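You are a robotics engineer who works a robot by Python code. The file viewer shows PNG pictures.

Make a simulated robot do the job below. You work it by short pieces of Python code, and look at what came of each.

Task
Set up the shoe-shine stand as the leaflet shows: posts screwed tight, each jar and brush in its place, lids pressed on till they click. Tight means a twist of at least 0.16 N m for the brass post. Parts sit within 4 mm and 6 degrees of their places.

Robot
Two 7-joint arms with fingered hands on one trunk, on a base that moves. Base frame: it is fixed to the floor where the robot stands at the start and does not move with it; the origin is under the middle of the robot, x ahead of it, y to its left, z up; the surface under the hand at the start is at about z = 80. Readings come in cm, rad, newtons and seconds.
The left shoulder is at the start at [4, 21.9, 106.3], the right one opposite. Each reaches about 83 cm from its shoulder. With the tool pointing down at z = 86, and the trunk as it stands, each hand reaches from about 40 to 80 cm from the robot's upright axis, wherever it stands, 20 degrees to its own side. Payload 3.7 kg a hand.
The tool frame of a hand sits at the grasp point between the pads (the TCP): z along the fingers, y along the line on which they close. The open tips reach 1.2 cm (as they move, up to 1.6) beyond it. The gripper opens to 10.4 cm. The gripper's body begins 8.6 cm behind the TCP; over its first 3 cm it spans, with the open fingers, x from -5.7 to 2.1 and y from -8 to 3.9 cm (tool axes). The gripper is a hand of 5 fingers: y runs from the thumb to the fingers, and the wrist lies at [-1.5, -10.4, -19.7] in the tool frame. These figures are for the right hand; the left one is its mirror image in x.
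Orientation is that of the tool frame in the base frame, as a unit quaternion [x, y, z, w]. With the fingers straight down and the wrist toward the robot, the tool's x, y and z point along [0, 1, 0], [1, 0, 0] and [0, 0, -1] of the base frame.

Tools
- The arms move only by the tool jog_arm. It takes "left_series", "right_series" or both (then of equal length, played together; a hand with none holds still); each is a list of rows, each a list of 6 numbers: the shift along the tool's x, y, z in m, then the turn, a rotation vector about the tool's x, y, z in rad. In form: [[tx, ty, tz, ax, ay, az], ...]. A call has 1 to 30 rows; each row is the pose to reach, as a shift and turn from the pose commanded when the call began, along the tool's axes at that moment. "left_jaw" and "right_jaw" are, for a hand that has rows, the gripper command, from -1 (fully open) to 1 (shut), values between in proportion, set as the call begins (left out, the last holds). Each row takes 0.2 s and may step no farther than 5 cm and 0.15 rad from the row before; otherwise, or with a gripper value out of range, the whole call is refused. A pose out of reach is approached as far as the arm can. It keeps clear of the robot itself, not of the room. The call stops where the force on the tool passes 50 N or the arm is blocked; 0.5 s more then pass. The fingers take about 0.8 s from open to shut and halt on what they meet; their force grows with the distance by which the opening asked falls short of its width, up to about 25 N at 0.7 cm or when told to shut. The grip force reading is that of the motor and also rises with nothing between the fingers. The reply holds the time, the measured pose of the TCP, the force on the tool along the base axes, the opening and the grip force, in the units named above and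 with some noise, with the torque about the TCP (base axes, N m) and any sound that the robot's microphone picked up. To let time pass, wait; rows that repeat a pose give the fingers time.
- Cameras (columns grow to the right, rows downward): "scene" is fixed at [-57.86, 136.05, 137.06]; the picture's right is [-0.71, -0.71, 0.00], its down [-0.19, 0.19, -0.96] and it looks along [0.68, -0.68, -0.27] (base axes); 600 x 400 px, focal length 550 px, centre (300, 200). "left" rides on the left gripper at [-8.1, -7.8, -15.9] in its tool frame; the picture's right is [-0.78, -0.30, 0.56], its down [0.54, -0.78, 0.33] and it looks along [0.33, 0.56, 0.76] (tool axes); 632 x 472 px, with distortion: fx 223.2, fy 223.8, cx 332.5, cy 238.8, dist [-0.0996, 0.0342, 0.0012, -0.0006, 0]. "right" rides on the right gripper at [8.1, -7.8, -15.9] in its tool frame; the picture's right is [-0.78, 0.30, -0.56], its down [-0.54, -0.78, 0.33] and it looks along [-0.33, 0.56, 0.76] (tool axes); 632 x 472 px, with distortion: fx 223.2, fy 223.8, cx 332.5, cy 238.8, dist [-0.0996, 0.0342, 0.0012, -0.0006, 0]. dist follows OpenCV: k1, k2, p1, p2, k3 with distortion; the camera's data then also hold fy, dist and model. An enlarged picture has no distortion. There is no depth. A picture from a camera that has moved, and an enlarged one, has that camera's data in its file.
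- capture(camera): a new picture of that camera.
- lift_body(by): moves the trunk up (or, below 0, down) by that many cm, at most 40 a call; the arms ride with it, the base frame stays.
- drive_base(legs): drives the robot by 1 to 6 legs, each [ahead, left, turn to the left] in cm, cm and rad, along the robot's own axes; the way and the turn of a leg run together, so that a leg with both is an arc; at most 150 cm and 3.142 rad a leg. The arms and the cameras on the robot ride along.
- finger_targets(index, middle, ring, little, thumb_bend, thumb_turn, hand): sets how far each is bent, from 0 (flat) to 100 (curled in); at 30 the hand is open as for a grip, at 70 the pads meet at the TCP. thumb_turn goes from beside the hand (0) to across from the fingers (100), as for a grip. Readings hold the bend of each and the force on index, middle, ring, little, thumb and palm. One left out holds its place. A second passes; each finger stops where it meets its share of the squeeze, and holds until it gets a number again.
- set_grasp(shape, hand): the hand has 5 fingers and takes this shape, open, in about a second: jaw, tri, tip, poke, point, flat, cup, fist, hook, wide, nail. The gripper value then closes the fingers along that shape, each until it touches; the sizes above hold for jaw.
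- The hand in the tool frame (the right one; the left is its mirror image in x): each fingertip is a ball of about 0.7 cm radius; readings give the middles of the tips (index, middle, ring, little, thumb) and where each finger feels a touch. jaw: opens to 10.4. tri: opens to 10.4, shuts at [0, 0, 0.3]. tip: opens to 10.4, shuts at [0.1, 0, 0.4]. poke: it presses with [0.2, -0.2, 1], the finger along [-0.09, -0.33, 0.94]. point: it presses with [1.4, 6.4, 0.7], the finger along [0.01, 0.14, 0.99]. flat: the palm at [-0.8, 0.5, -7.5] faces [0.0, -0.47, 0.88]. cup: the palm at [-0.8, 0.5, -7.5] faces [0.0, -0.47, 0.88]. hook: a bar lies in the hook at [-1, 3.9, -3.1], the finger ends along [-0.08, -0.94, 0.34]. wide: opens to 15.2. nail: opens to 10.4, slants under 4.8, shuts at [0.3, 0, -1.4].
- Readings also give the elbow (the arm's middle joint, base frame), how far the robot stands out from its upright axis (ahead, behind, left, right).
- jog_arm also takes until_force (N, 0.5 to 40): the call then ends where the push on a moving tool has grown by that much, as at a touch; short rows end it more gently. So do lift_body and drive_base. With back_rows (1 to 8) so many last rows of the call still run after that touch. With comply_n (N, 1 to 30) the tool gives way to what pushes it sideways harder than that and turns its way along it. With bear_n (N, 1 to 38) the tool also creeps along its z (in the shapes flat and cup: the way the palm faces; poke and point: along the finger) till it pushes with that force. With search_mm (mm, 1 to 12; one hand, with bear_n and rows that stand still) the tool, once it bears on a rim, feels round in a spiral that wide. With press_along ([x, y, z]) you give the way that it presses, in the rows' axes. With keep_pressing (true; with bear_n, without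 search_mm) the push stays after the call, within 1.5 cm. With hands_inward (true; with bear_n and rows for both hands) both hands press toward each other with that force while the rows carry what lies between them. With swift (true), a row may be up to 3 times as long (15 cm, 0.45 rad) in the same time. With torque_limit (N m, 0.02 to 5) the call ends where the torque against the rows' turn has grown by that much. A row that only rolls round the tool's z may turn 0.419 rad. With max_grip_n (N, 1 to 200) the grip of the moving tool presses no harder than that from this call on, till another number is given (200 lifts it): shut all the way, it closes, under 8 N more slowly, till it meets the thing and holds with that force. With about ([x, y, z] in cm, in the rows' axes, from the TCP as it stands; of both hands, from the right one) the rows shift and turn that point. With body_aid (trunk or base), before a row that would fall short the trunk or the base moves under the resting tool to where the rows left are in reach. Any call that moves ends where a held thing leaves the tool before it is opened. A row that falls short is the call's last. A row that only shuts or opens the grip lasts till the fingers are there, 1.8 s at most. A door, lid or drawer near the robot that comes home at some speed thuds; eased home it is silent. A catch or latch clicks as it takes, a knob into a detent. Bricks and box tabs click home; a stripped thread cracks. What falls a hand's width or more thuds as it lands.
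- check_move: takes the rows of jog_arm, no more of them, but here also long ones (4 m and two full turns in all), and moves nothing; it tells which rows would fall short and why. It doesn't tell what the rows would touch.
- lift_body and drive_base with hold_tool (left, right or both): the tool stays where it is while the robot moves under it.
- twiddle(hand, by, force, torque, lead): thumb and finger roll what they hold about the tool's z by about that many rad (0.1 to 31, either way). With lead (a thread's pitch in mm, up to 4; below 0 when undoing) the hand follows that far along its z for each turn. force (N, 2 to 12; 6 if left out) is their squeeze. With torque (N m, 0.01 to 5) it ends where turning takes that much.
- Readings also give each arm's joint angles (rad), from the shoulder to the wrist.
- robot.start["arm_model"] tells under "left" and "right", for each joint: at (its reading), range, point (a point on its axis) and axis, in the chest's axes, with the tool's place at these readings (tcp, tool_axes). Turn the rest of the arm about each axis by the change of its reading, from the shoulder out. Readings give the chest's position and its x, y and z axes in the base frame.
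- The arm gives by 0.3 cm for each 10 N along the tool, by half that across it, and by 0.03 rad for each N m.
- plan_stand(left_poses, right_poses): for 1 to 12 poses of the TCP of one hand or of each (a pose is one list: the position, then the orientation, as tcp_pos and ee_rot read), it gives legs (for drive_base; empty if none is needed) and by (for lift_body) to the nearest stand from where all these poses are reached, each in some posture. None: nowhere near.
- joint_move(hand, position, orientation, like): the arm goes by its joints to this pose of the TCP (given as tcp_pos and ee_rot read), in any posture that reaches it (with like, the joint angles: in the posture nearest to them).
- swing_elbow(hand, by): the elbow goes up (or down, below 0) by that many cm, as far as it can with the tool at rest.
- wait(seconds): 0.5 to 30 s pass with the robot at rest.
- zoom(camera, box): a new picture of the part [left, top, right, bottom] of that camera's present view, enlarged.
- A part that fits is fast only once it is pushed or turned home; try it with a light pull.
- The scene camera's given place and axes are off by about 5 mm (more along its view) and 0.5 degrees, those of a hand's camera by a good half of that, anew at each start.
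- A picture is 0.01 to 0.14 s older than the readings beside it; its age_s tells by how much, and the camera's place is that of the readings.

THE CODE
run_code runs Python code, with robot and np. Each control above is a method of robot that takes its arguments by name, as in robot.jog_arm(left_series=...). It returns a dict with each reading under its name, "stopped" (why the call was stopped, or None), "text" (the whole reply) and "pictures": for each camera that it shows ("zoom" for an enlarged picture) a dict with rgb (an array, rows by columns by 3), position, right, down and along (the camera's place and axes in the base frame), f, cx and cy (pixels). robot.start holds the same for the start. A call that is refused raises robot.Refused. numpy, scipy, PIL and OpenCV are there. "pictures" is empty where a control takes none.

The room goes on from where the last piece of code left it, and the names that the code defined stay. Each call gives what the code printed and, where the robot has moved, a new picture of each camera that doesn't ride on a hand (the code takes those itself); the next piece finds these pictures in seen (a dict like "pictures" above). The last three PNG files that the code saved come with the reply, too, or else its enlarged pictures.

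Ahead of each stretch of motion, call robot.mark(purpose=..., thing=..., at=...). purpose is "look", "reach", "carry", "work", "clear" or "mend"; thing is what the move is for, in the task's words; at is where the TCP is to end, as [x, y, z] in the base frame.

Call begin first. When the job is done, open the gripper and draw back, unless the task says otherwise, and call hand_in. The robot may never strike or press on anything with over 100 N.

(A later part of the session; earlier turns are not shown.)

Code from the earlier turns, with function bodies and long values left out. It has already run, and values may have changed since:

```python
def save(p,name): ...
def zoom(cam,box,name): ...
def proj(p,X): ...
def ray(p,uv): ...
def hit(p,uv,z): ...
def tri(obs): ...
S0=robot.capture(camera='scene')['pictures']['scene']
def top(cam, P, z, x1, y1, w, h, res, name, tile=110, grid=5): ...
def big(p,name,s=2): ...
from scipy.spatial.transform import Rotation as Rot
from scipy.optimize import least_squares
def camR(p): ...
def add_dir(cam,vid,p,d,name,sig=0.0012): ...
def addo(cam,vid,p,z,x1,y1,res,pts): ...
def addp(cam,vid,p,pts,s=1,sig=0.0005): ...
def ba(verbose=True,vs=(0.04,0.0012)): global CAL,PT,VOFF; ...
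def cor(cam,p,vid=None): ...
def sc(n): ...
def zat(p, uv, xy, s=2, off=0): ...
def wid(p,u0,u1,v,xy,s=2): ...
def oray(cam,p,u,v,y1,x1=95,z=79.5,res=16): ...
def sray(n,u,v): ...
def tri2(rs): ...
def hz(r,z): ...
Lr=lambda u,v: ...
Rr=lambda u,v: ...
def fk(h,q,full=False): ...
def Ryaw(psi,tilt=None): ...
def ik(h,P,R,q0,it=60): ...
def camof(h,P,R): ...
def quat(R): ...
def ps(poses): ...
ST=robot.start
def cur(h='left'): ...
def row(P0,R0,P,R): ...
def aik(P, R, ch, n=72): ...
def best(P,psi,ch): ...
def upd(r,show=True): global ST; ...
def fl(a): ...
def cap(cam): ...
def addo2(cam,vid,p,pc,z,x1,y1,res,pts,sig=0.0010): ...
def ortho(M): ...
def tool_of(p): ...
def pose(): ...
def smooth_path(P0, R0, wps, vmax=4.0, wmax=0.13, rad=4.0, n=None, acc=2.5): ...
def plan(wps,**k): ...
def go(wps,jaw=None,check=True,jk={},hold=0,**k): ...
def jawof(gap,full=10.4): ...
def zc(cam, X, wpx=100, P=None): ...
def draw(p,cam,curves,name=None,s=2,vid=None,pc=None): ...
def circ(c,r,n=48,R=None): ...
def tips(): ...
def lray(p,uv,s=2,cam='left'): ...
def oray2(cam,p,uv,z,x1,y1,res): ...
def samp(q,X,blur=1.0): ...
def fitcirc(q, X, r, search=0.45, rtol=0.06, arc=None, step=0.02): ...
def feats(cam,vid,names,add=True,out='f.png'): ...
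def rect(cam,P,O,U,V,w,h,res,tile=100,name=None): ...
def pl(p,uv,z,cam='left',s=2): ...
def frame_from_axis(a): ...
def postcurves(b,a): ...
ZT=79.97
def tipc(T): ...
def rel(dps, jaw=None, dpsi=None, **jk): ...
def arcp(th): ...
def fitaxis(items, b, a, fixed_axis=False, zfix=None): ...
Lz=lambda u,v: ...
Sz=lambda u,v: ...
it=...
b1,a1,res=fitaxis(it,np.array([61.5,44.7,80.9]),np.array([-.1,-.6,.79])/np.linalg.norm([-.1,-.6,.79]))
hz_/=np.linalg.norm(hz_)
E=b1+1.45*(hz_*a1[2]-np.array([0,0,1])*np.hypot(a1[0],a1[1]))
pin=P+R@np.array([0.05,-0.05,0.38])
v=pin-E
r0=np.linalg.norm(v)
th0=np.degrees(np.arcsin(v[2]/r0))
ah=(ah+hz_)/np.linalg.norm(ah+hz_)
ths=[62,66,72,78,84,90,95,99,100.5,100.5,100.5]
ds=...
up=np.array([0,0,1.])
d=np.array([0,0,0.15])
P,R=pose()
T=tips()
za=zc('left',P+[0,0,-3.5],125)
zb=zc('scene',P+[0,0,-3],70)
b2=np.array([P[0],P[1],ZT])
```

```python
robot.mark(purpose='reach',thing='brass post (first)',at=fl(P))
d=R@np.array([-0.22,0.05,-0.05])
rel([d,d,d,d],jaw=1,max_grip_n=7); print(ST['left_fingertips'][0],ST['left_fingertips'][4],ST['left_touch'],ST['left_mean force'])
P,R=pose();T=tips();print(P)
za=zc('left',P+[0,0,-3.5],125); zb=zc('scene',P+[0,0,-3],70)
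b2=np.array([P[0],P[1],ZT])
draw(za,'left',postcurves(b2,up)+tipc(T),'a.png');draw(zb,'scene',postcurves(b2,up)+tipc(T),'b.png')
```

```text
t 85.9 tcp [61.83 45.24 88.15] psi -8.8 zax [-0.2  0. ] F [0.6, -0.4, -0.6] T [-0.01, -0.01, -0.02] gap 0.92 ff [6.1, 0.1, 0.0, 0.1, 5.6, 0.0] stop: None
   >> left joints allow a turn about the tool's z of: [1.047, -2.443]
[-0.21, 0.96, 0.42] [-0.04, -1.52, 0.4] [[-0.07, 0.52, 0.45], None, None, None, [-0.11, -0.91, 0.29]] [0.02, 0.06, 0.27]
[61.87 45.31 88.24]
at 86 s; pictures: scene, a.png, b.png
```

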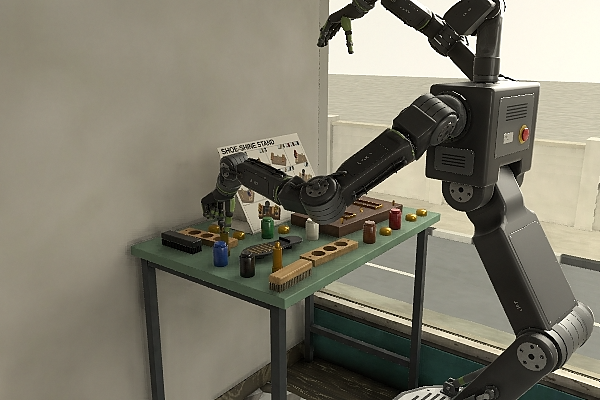

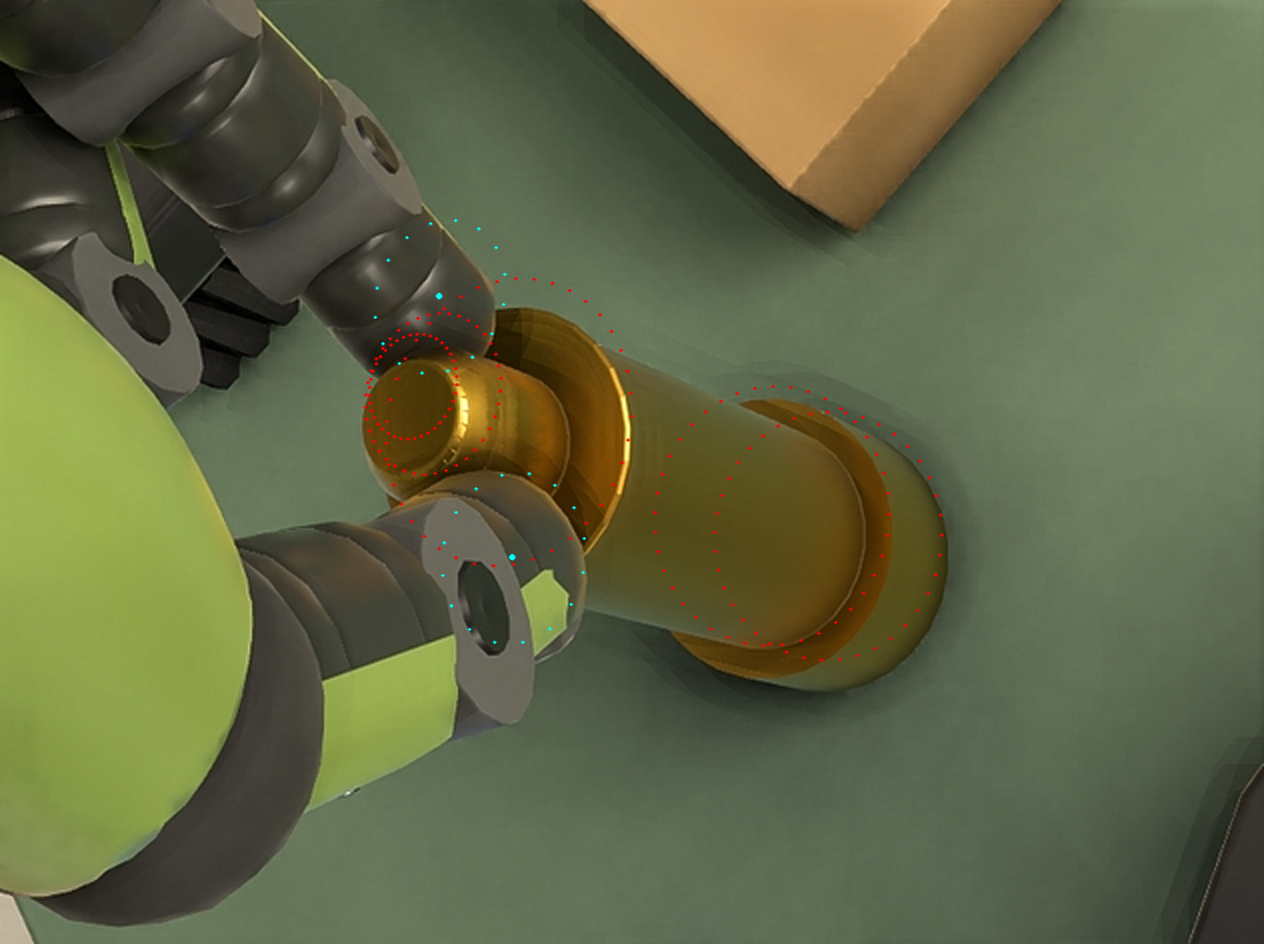

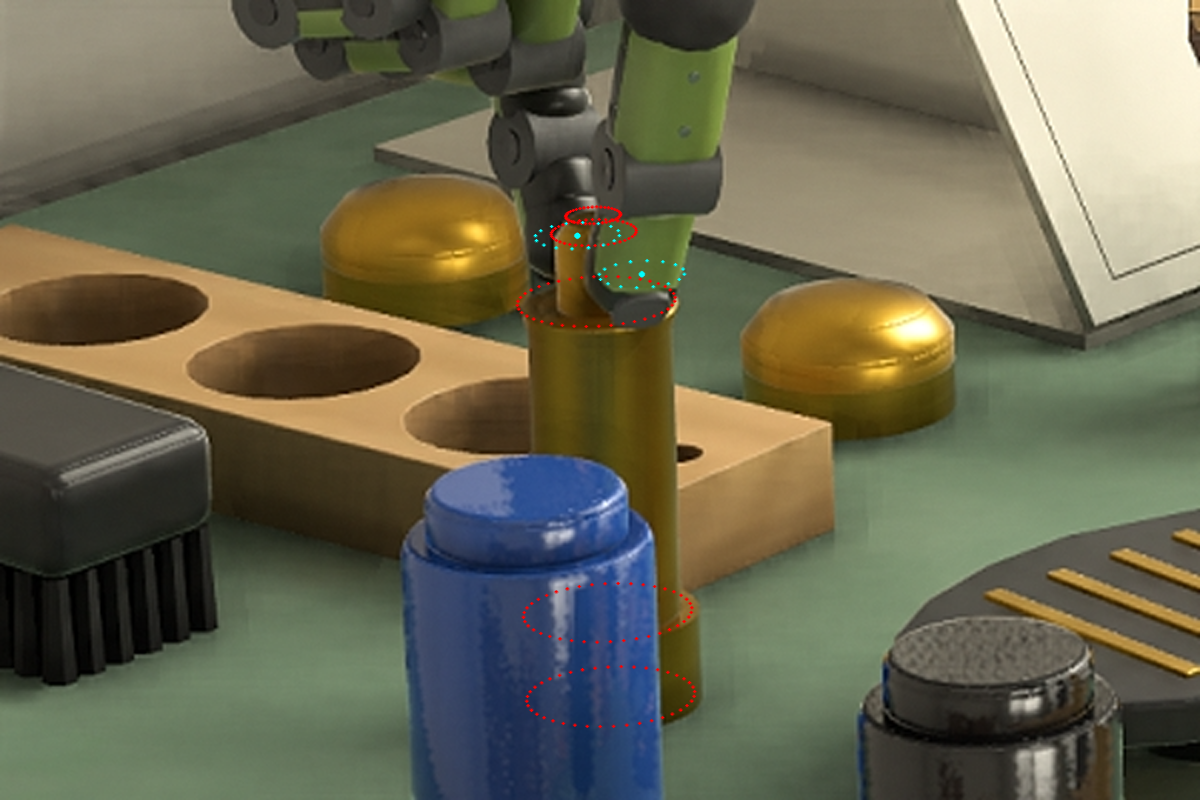

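```python
peg_obs=(cap('left'),za,np.array([410,410])/2,P.copy(),R.copy())
robot.mark(purpose='carry',thing='brass post (first) to the far stud',at=[64.1,-5.8,92.5])
go([([P[0],P[1],97.8],-9),([64.0,8,97.8],-28,8),([64.15,-5.75,96.6],-32)],vmax=3.6,rad=5,hold=2,jaw=1,jk=dict(max_grip_n=10),acc=3)
print(ST['left_touch'],ST['left_mean force'],ST['left_joint angles'],ST['left_elbow'])
P,R=pose();print(P)
L5=cap('left');save(L5,'L5.png')
b2=P+R@np.array([0.1,-0.2,8.27]); sF=PT['sF']
def studc(s): return [(circ(s,0.3,20),(0,255,0)),(circ(s-[0,0,1.45],0.41,24),(0,255,0))]
za=zc('left',P+[0,0,-6],125); zb=zc('scene',P+[0,0,-7],70)
draw(za,'left',postcurves(b2,up)+studc(sF),'a.png');draw(zb,'scene',postcurves(b2,up)+studc(sF),'b.png')
```

```text
t 91.0 tcp [63.82 -5.83 96.93] psi -32.1 zax [-0.1 -0.2] F [-0.1, 1.3, -2.0] T [0.01, -0.03, 0.02] gap 0.82 ff [9.0, 0.0, 0.0, 0.0, 9.1, 0.0] stop: None
   >> left joints allow a turn about the tool's z of: [1.222, -1.396]
[[-0.05, 0.51, 0.4], None, None, None, [0.0, -0.96, 0.28]] [0.02, -0.03, -2.49] [0.988, 0.038, -0.82, 1.389, 0.557, -1.419, 0.325] [38.17, 21.63, 105.12]
[64.11 -5.88 96.8 ]
at 91 s; pictures: scene, L5.png, a.png, b.png
```

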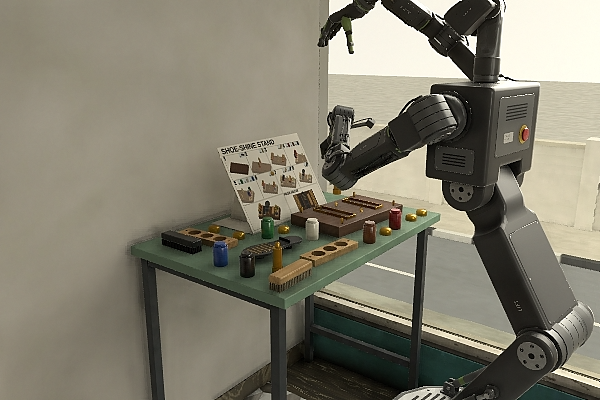

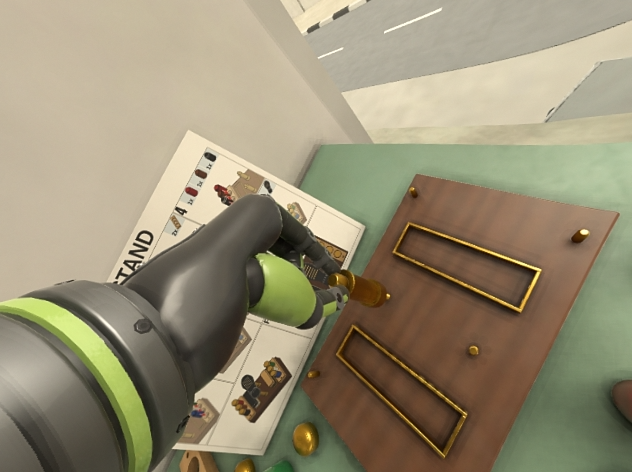

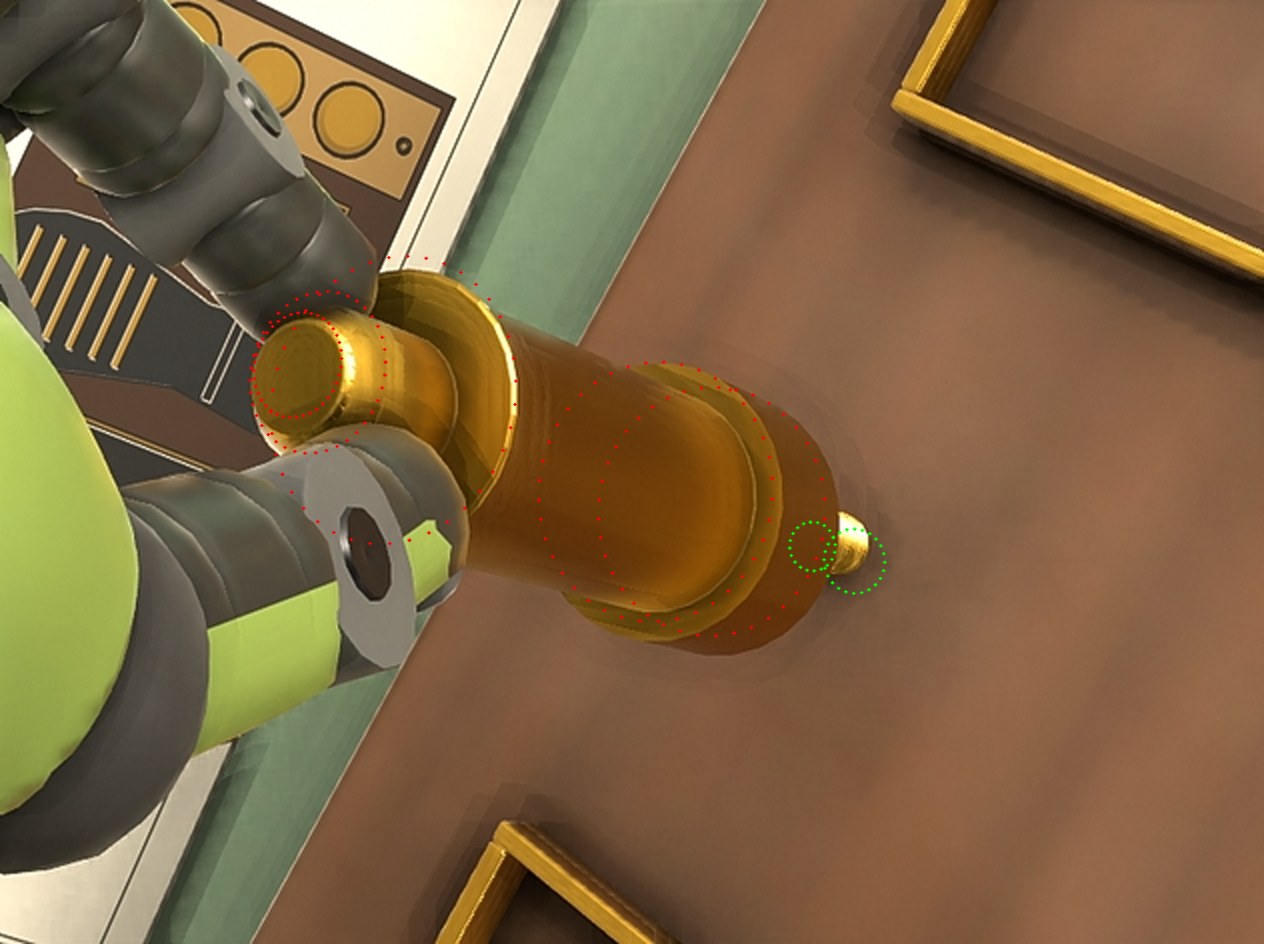

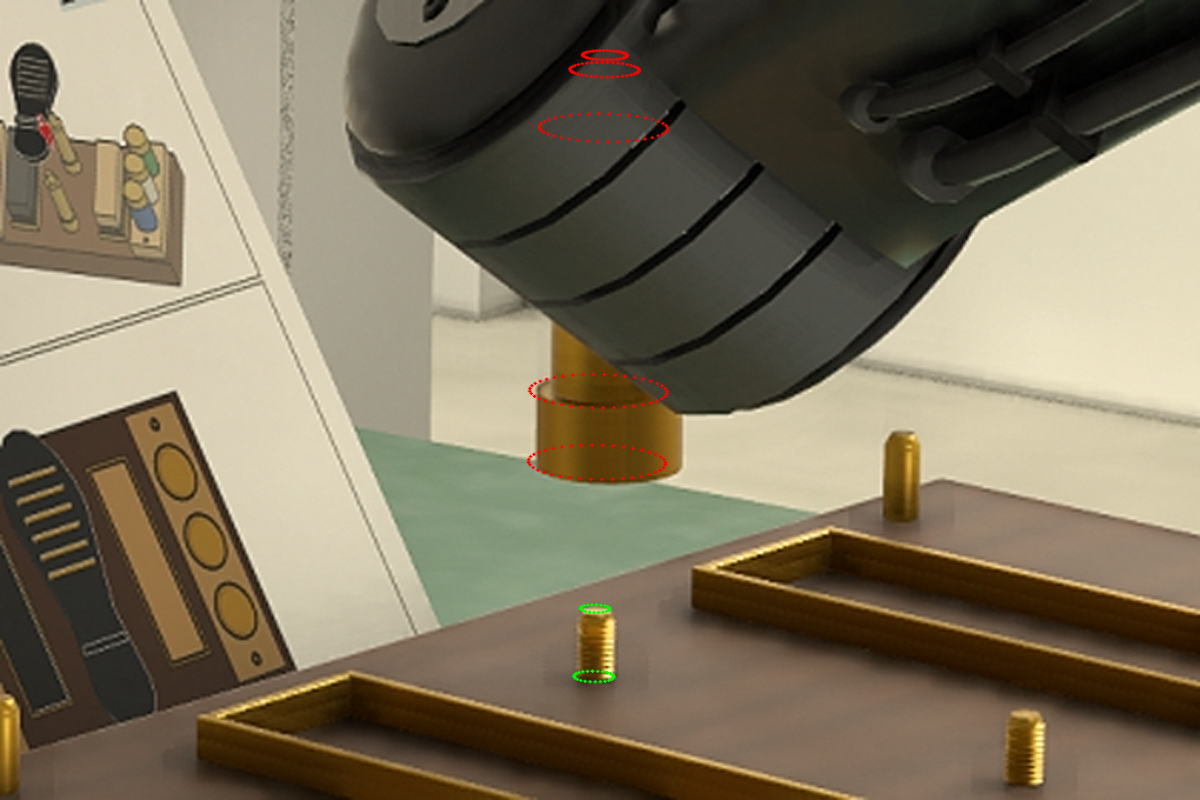

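```python
def postcurves(b,a):
    Rm=frame_from_axis(a); return [(circ(b+a*h,r,40,Rm),(255,0,0)) for h,r in ((0,1.5),(1.6,1.5),(7.0,1.3),(8.1,.7),(8.5,.5))]
def fitpts(p,cam,groups,c0,s=2):
    # groups: (list of px, dz, r); returns centre xy with z of c0 fixed
    q=cor(cam,p)
    def f(x): return np.concatenate([np.linalg.norm(hit(q,np.array(g,float)/s,c0[2]+dz)[:,:2]-x,axis=1)-r for g,dz,r in groups])
    o=least_squares(f,np.array(c0[:2],float)); return np.r_[o.x,c0[2]],o.fun
def lat(p,u,v,X,s=2):
    # signed distance (to the picture's right) of the vertical line seen at pixel (u,v) from X
    q=cor('scene',p); d=ray(q,np.array([u,v])/s); n=np.array([d[1],-d[0]]);n/=np.linalg.norm(n); return (q['position'][:2]-np.asarray(X)[:2])@n,n
zbot=zat(cor('scene',zb),(610,484),sF,off=1.5); ztop=zat(cor('scene',zb),(597,608),sF); zbase=zat(cor('scene',zb),(596,681),sF,off=.4); print(zbot,ztop,zbase,P[2]-zbot)
c,e=fitpts(za,'left',[([(838,515),(826,588),(785,633),(720,656),(825,460)],0,1.5),([(782,500),(660,641),(735,617),(665,363),(750,405),(590,618)],1.6,1.5)],[64,-6,zbot]);print(c,e)
s_,e=fitpts(za,'left',[([(869,545),(843,513),(835,574),(858,565),(861,522)],0,.41)],[64,-5.7,zbase]);print(s_,e)
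t_,e=fitpts(za,'left',[([(516,395),(490,305),(410,270),(490,478)],0,1.3)],[64,-6,zbot+7]);print('shoulder',t_,e)
l1,n=lat(zb,609.5,445,sF);l2,_=lat(zb,596.5,645,sF);print('scene lateral',l1-l2,n,'left says',(c-s_)[:2],(c-s_)[:2]@n)
```

```text
88.47516366582178 85.4445070585663 83.99964760864003 8.329624090842898
[63.9  -5.64 88.48] [-0.02  0.02 -0.01 -0.01 -0.01 -0.02 -0.01  0.05 -0.   -0.01 -0.04]
[64.27 -5.8  84.  ] [ 0.01 -0.02 -0.01 -0.02  0.  ]
shoulder [63.99 -5.63 95.48] [ 0.01  0.03 -0.04 -0.03]
scene lateral 0.18475585327311725 [-0.76 -0.65] left says [-0.37  0.16] 0.1771997668369994
at 91 s; pictures: none, as the robot has not moved
```

```python
refs5=[pl(za,(892,99),84.85),pl(za,(505,821),84.85)]; stud5=s_.copy()
d=np.array([0.37,-0.16,0])
rel([d*.5+[0,0,-.6],d+[0,0,-1.6],d+[0,0,-2.4],d+[0,0,-2.65]])
P,R=pose();print(P,refs5)
za=zc('left',P+[0,0,-7.5],135); zb=zc('scene',P+[0,0,-8],50)
b2=P+R@np.array([0.1,-0.35,8.33])
draw(za,'left',postcurves(b2,up)[:2]+[(r_,(0,255,0)) for r_ in refs5],'a.png');big(zb,'b.png')
```

```text
t 92.3 tcp [64.4  -5.93 94.27] psi -32.1 zax [-0.1 -0.2] F [-0.1, 0.0, -3.3] T [0.03, -0.01, -0.01] gap 0.82 ff [9.1, 0.0, 0.1, 0.0, 9.1, 0.0] stop: None
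   >> left joints allow a turn about the tool's z of: [1.222, -1.222]
[64.38 -5.91 94.17] [array([ 66.3 , -11.28,  84.85]), array([65.98, -0.33, 84.85])]
at 92 s; pictures: scene, a.png, b.png
```

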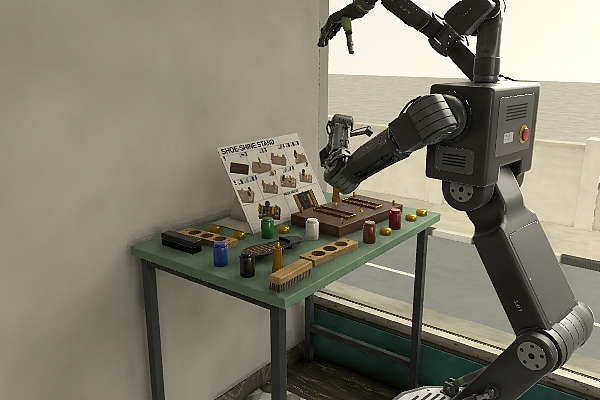

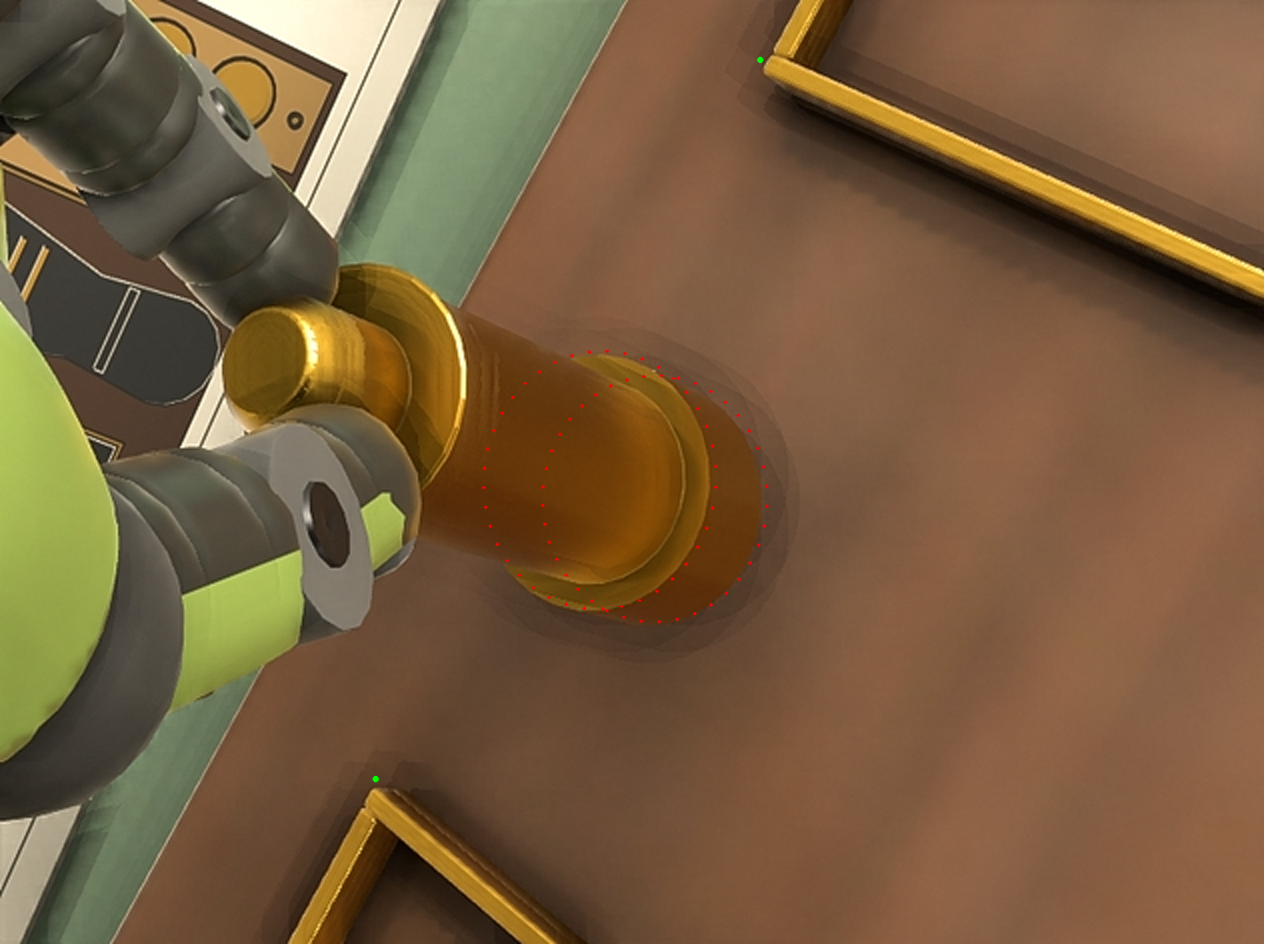

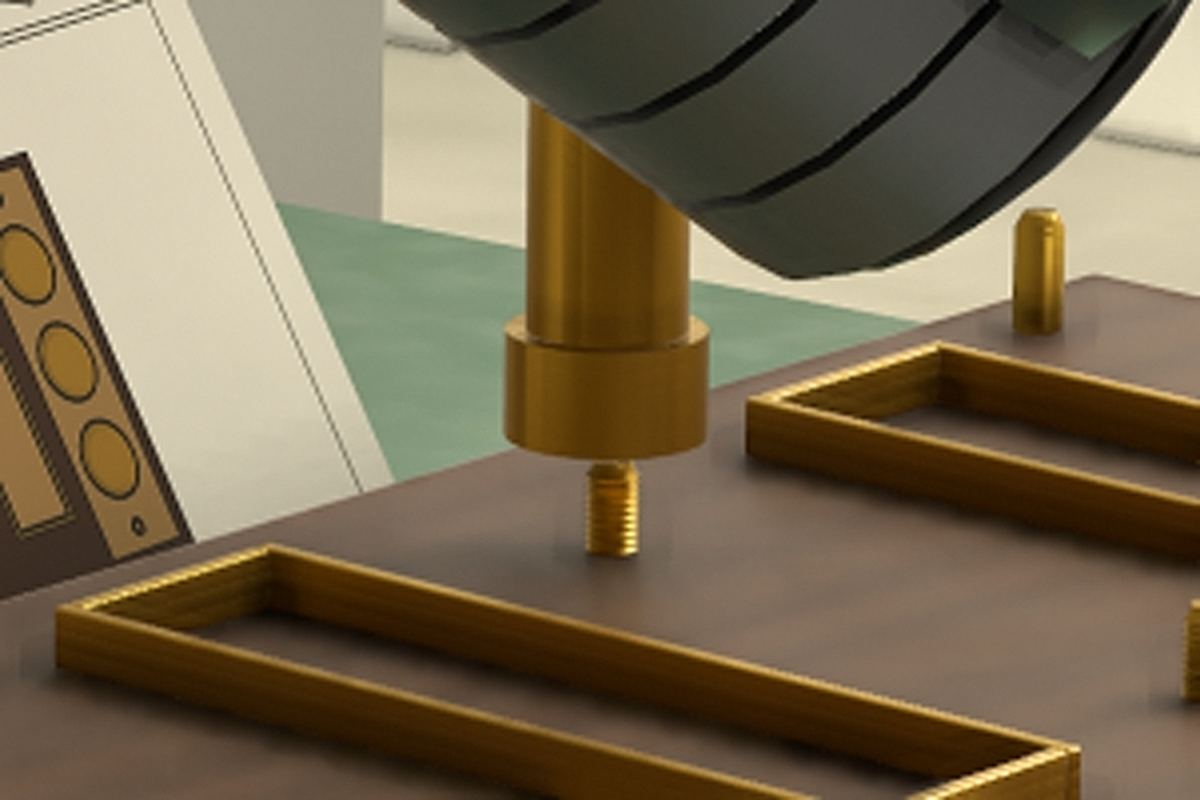

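```python
zbot=zat(cor('scene',zb),(606,458),sF,off=1.5);print(zbot,P[2]-zbot)
refs6=[pl(za,(763,67),84.85),pl(za,(379,788),84.85)]; sh=np.mean(np.array(refs6)-np.array(refs5),0); print(np.array(refs6)-np.array(refs5))
c,e=fitpts(za,'left',[([(763,495),(750,560),(712,604),(650,624),(748,432)],0,1.5),([(709,470),(595,611),(665,587),(600,355),(675,392),(530,592)],1.6,1.5)],[64,-6,zbot]);print(c,e)
l1,n=lat(zb,605.5,420,sF);l2,_=lat(zb,611.5,510,sF);print('scene lateral',l1-l2,'left says',(c-stud5-sh)[:2],(c-stud5-sh)[:2]@n)
```

```text
85.81134444163168 8.356724213908478
[[-0.09  0.07  0.  ]
 [-0.11  0.06  0.  ]]
[64.17 -5.59 85.81] [ 0.    0.01 -0.   -0.01  0.05 -0.03 -0.02  0.02 -0.   -0.04  0.01]
scene lateral -0.11373590561404197 left says [-0.    0.14] -0.09034863864021883
at 92 s; pictures: none, as the robot has not moved
```

```python
d=np.array([0.01,-0.15,0])
rel([d]+[d+[0,0,-0.12*i] for i in range(1,13)],until_force=3.5)
P,R=pose();print(P,ST['left_touch'])
za=zc('left',P+[0,0,-5],135); zb=zc('scene',P+[0,0,-7],50)
b2=P+R@np.array([0.12,-0.35,8.33])
draw(za,'left',postcurves(b2,up),'a.png');big(zb,'b.png')
```

```text
t 95.5 tcp [64.46 -6.18 92.86] psi -32.2 zax [-0.1 -0.2] F [-2.2, 1.1, -1.7] T [0.0, 0.01, -0.02] gap 0.81 ff [7.6, 0.1, 0.0, 0.0, 10.2, 0.1] stop: stopped in row 13 (left hand): the force on the tool changed by as much as was asked; the commanded pose now lies on the row's line, as far along as the tool got
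   >> left joints allow a turn about the tool's z of: [1.222, -1.222] | stopped in row 13 (left hand): the force on the tool changed by as much as was asked; the commanded pose now lies on the row's line, as far along as the tool got
[64.37 -6.2  92.94] [[-0.11, 0.41, 0.44], None, None, None, [-0.09, -1.02, 0.35]]
at 96 s; pictures: scene, a.png, b.png
```

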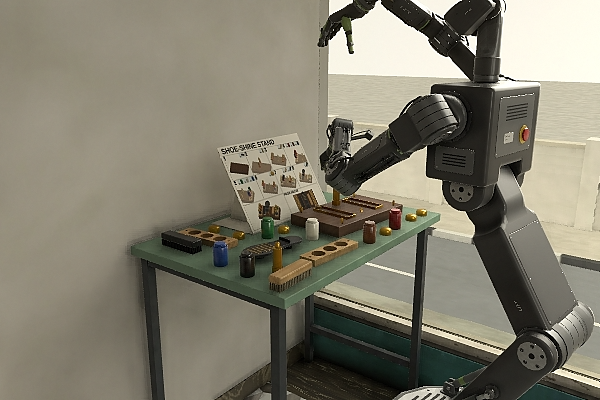

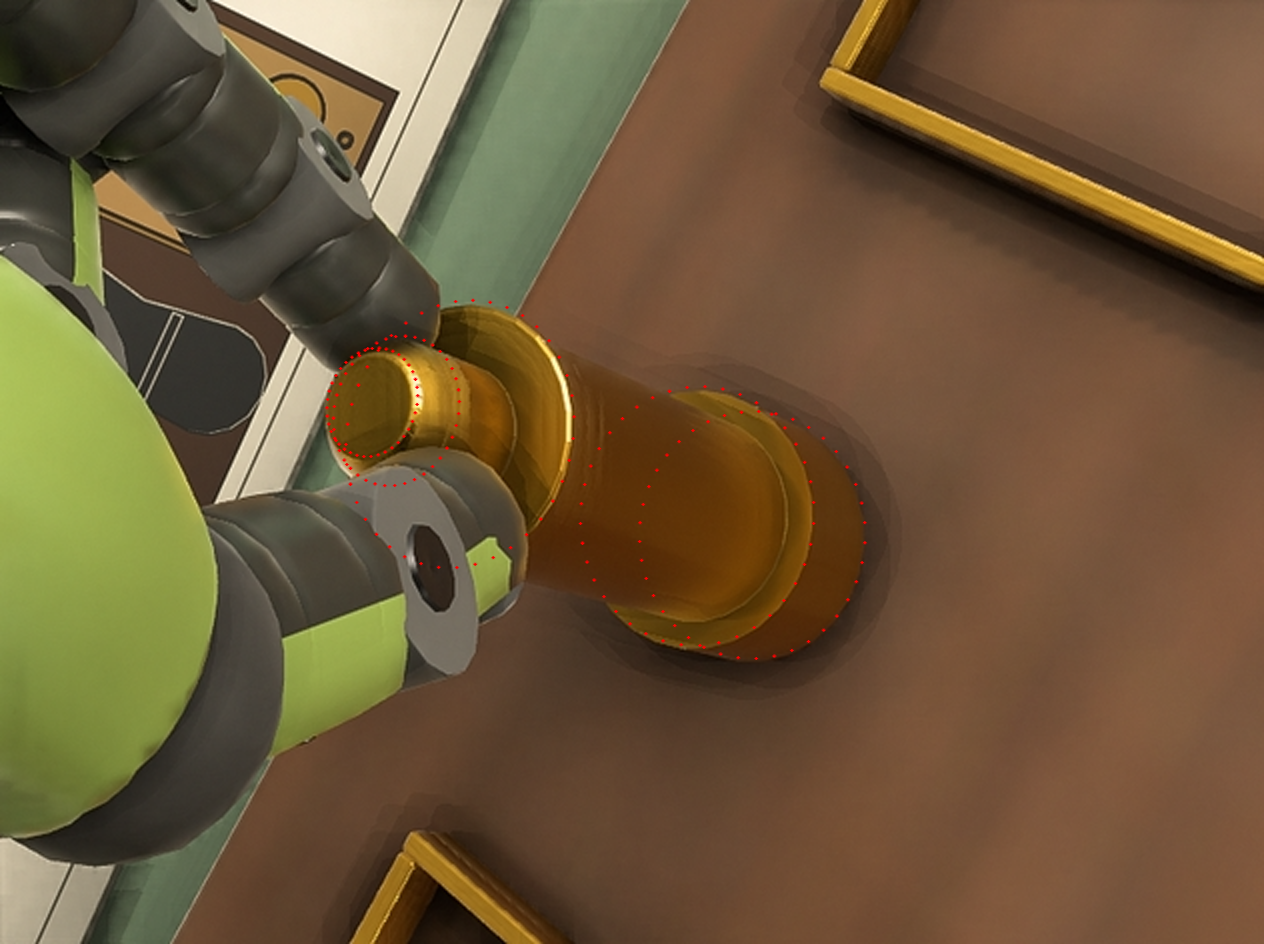

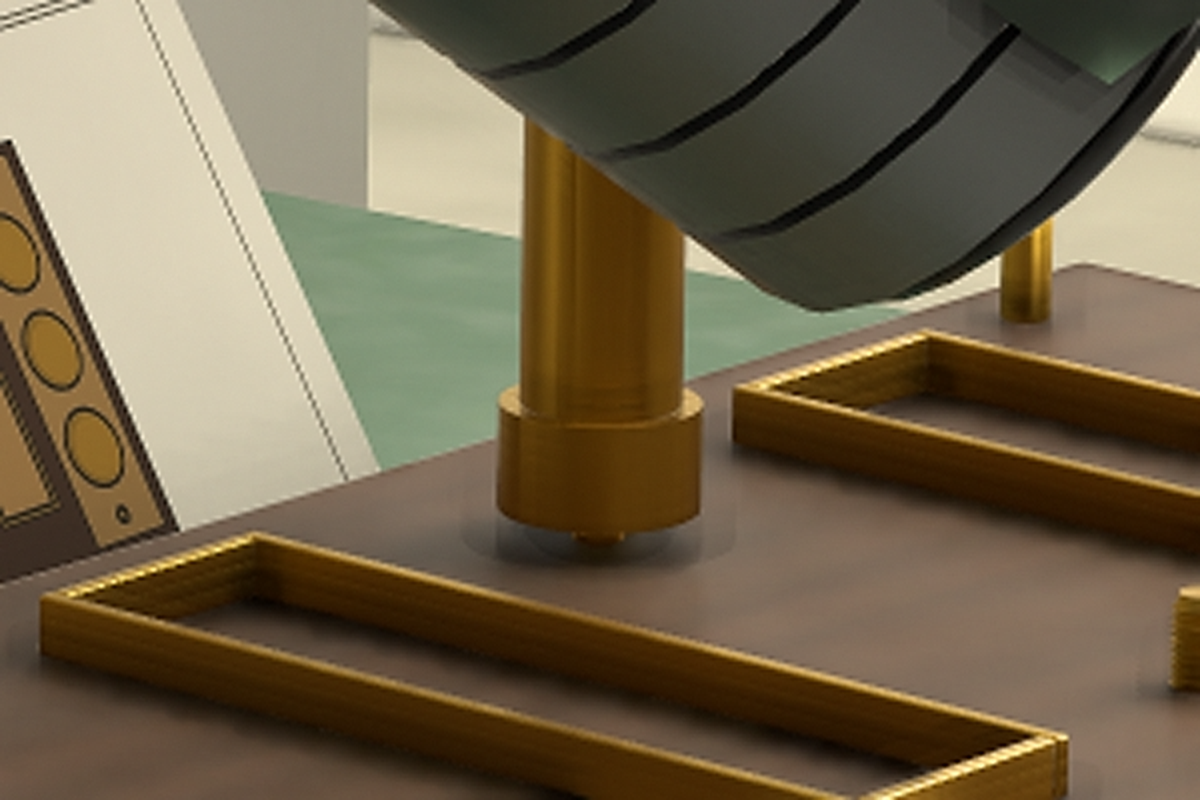

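```python
robot.mark(purpose='work',thing='screw the first brass post tight',at=fl(P+[0,0,-0.5]))
d=R@np.array([-0.02,-0.13,0])
rel([d,d,d,d],bear_n=2); print(ST['left_mean force'],ST['left_touch'])
SB=[327,196,347,209.33]
def gap(box=SB,name='b.png'):
    z=robot.zoom(camera='scene',box=box)['pictures']['zoom']; big(z,name); return z
print(proj(cor('scene',S0),sF)); P,R=pose();print(P)
zb=gap([322,192,352,212])
```

```text
t 96.5 tcp [64.42 -6.18 92.85] psi -32.2 zax [ 0.  -0.3] F [-1.1, 0.6, -0.3] T [0.0, -0.02, -0.03] gap 0.81 ff [8.5, 0.0, 0.0, 0.1, 9.5, 0.0] stop: None
   >> left joints allow a turn about the tool's z of: [1.222, -1.222]
[-0.88, 1.47, -1.13] [[-0.11, 0.41, 0.38], None, None, None, [-0.11, -1.01, 0.28]]
[336.22 202.03]
[64.3  -6.13 92.86]
at 96 s; pictures: scene, b.png
```

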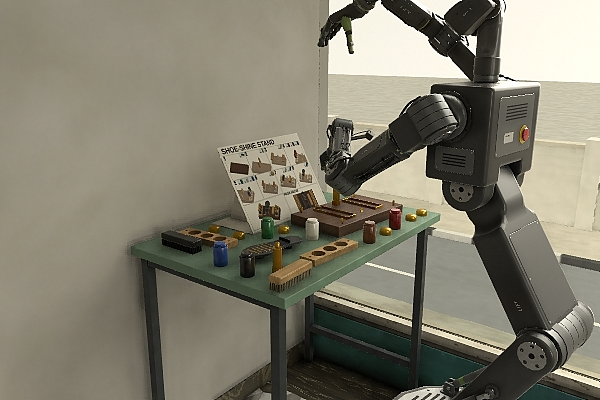

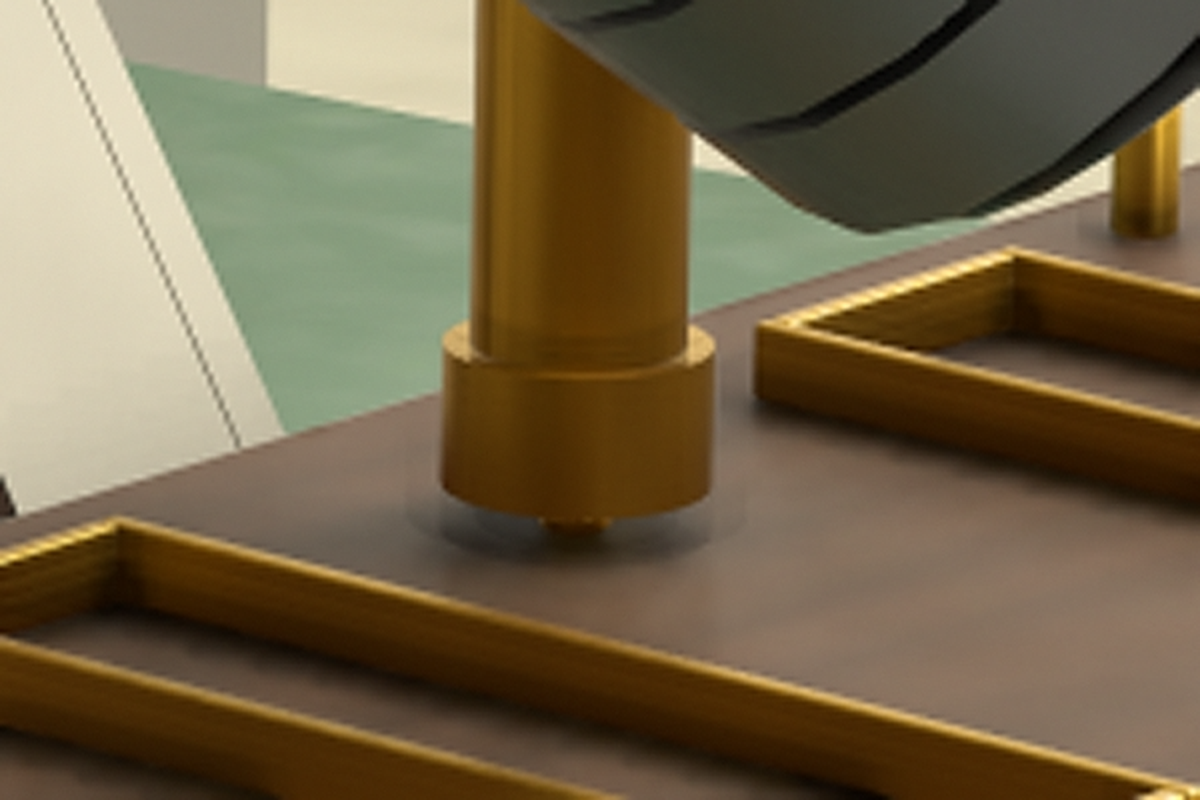

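```python
print('before',zat(cor('scene',zb),(576,519),sF,off=1.5))
upd(robot.twiddle(hand='left',by=6.3,force=6,lead=1.5,torque=0.2))
print(ST['left_fingertips'][0],ST['left_fingertips'][4])
P,R=pose();print(P)
zb=gap([322,192,352,212]); za=zc('left',P+[0,0,-4],135); big(za,'a.png')
```

```text
before 84.5086483699385
t 132.7 tcp [64.21 -5.97 93.35] psi -63.9 zax [ 0.2 -0.2] F [-0.9, -0.9, 0.9] T [-0.03, 0.0, 0.0] gap 1.44 ff [0.3, 0.0, 0.0, 0.1, 0.3, 0.1] stop: None
   >> fingers rolled: 6.301 | strokes: 9
[-0.07, 1.18, 0.4] [-0.17, -1.37, 0.24]
[64.11 -6.05 93.28]
at 133 s; pictures: scene, b.png, a.png
```

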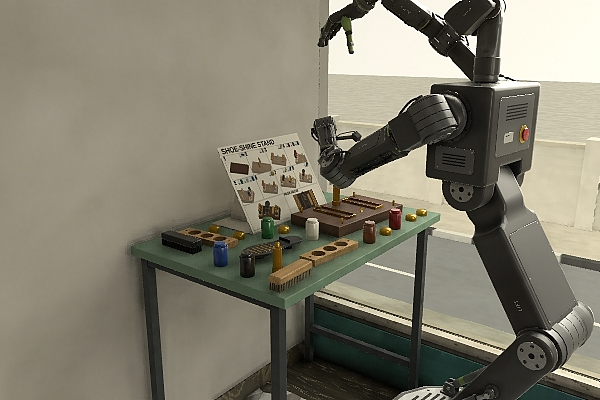

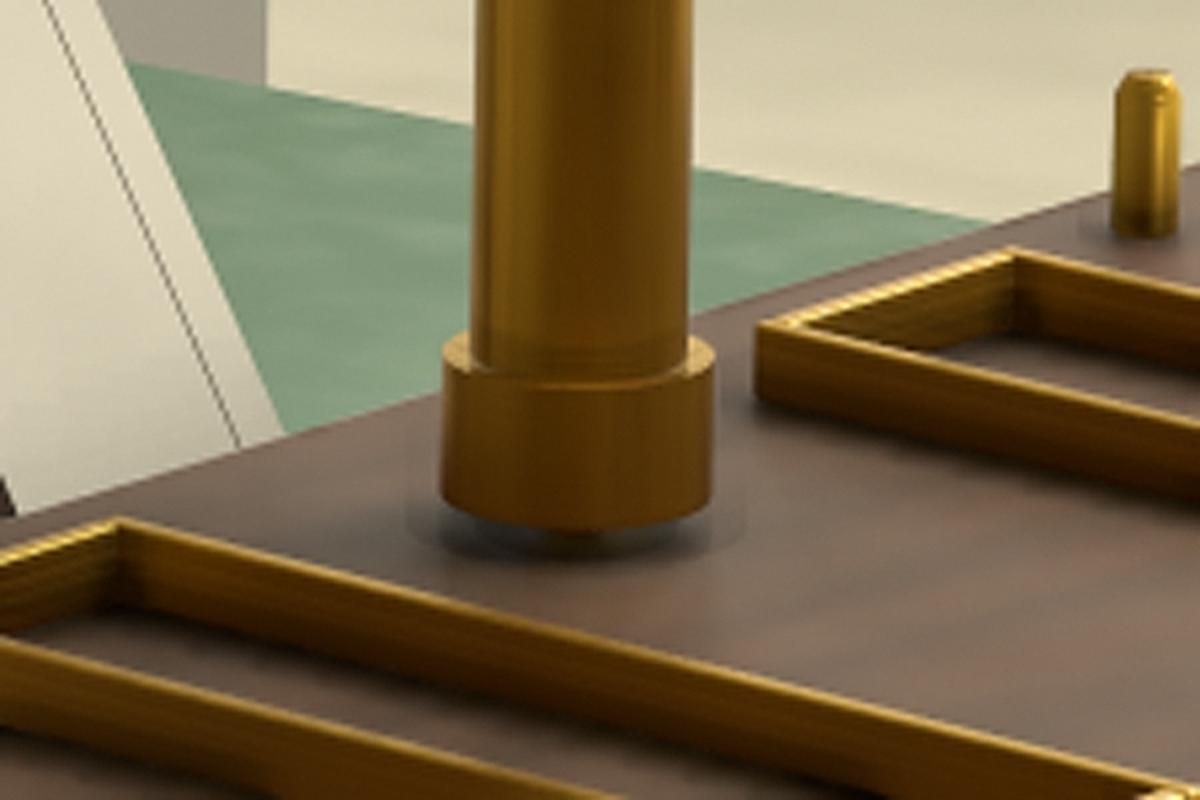

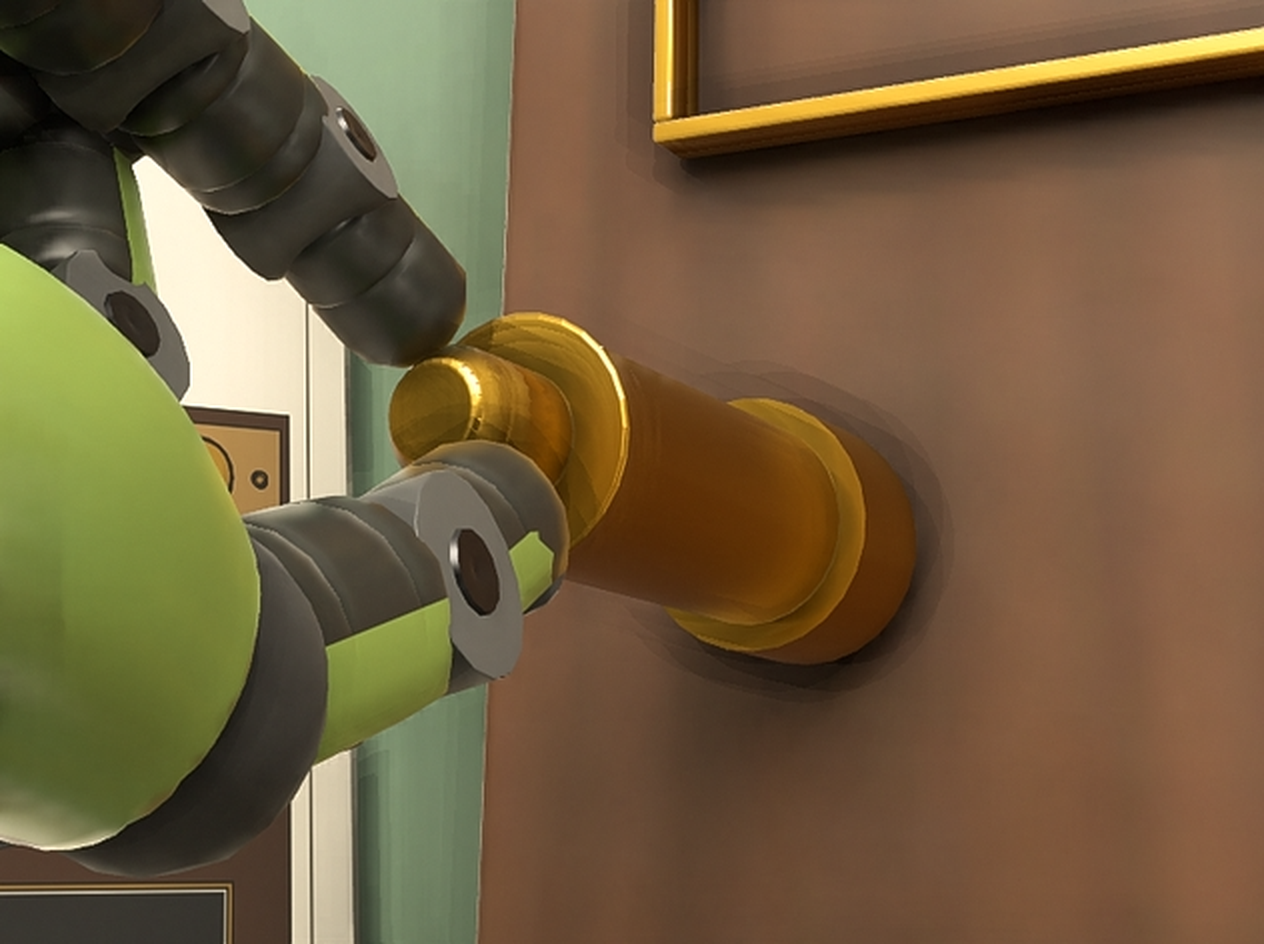

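```python
def psi_now(): R=cur()[1]; return np.degrees(np.arctan2(R[1,1],R[0,1]))
def rollrows(ang,shift=(0,0,0),step=0.40):
    s=[v/100 for v in shift]; n=int(np.ceil(abs(ang)/step))+1
    w=np.ones(n); w[0]=w[-1]=0.5
    while abs(ang)/w.sum()>step: n+=1; w=np.ones(n); w[0]=w[-1]=0.5
    return [fl(s+[0,0,0])]+[fl(s+[0,0,a]) for a in np.cumsum(w)/w.sum()*ang]
def back(to=25,shift=(0,0,0),gap_=2.7):
    return upd(robot.jog_arm(left_series=rollrows(np.radians(psi_now()-to),shift),left_jaw=jawof(gap_)))
def turn(to=-90,grip=8,tl=0.09):
    return upd(robot.jog_arm(left_series=rollrows(np.radians(psi_now()-to)),left_jaw=1.0,max_grip_n=grip,torque_limit=tl))
print(robot.check_move(left_series=rollrows(np.radians(psi_now()-25)))['text'])
back(25,(-0.04,-0.08,0.62)); P,R=pose();print(P,ST['left_joint angles'],ST['left_elbow'])
za=zc('left',P+[0,0,-4],135); b2=P+R@np.array([0.12,-0.1,8.3]); draw(za,'left',postcurves(b2,up),'a.png')
```

```text
every row is in reach
left fingertips at the last pose, as now bent (base frame): [[65.2, -5.6, 92.8], [63.3, -5.3, 98.6], [62.5, -4.0, 99.3], [61.9, -3.0, 99.9], [62.8, -6.7, 93.1]]
t 134.3 tcp [64.06 -6.04 92.61] psi 24.9 zax [ 0.1 -0.3] F [-0.4, -0.6, 0.0] T [-0.01, 0.0, -0.02] gap 3.05 ff [0.0, 0.1, 0.0, 0.0, 0.0, 0.0] stop: None
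   >> left joints allow a turn about the tool's z of: [2.269, -0.524]
[64.   -6.1  92.65] [1.1, -0.12, -1.154, 1.154, 0.286, -1.703, 1.436] [39.29, 16.15, 107.85]
at 134 s; pictures: scene, a.png
```

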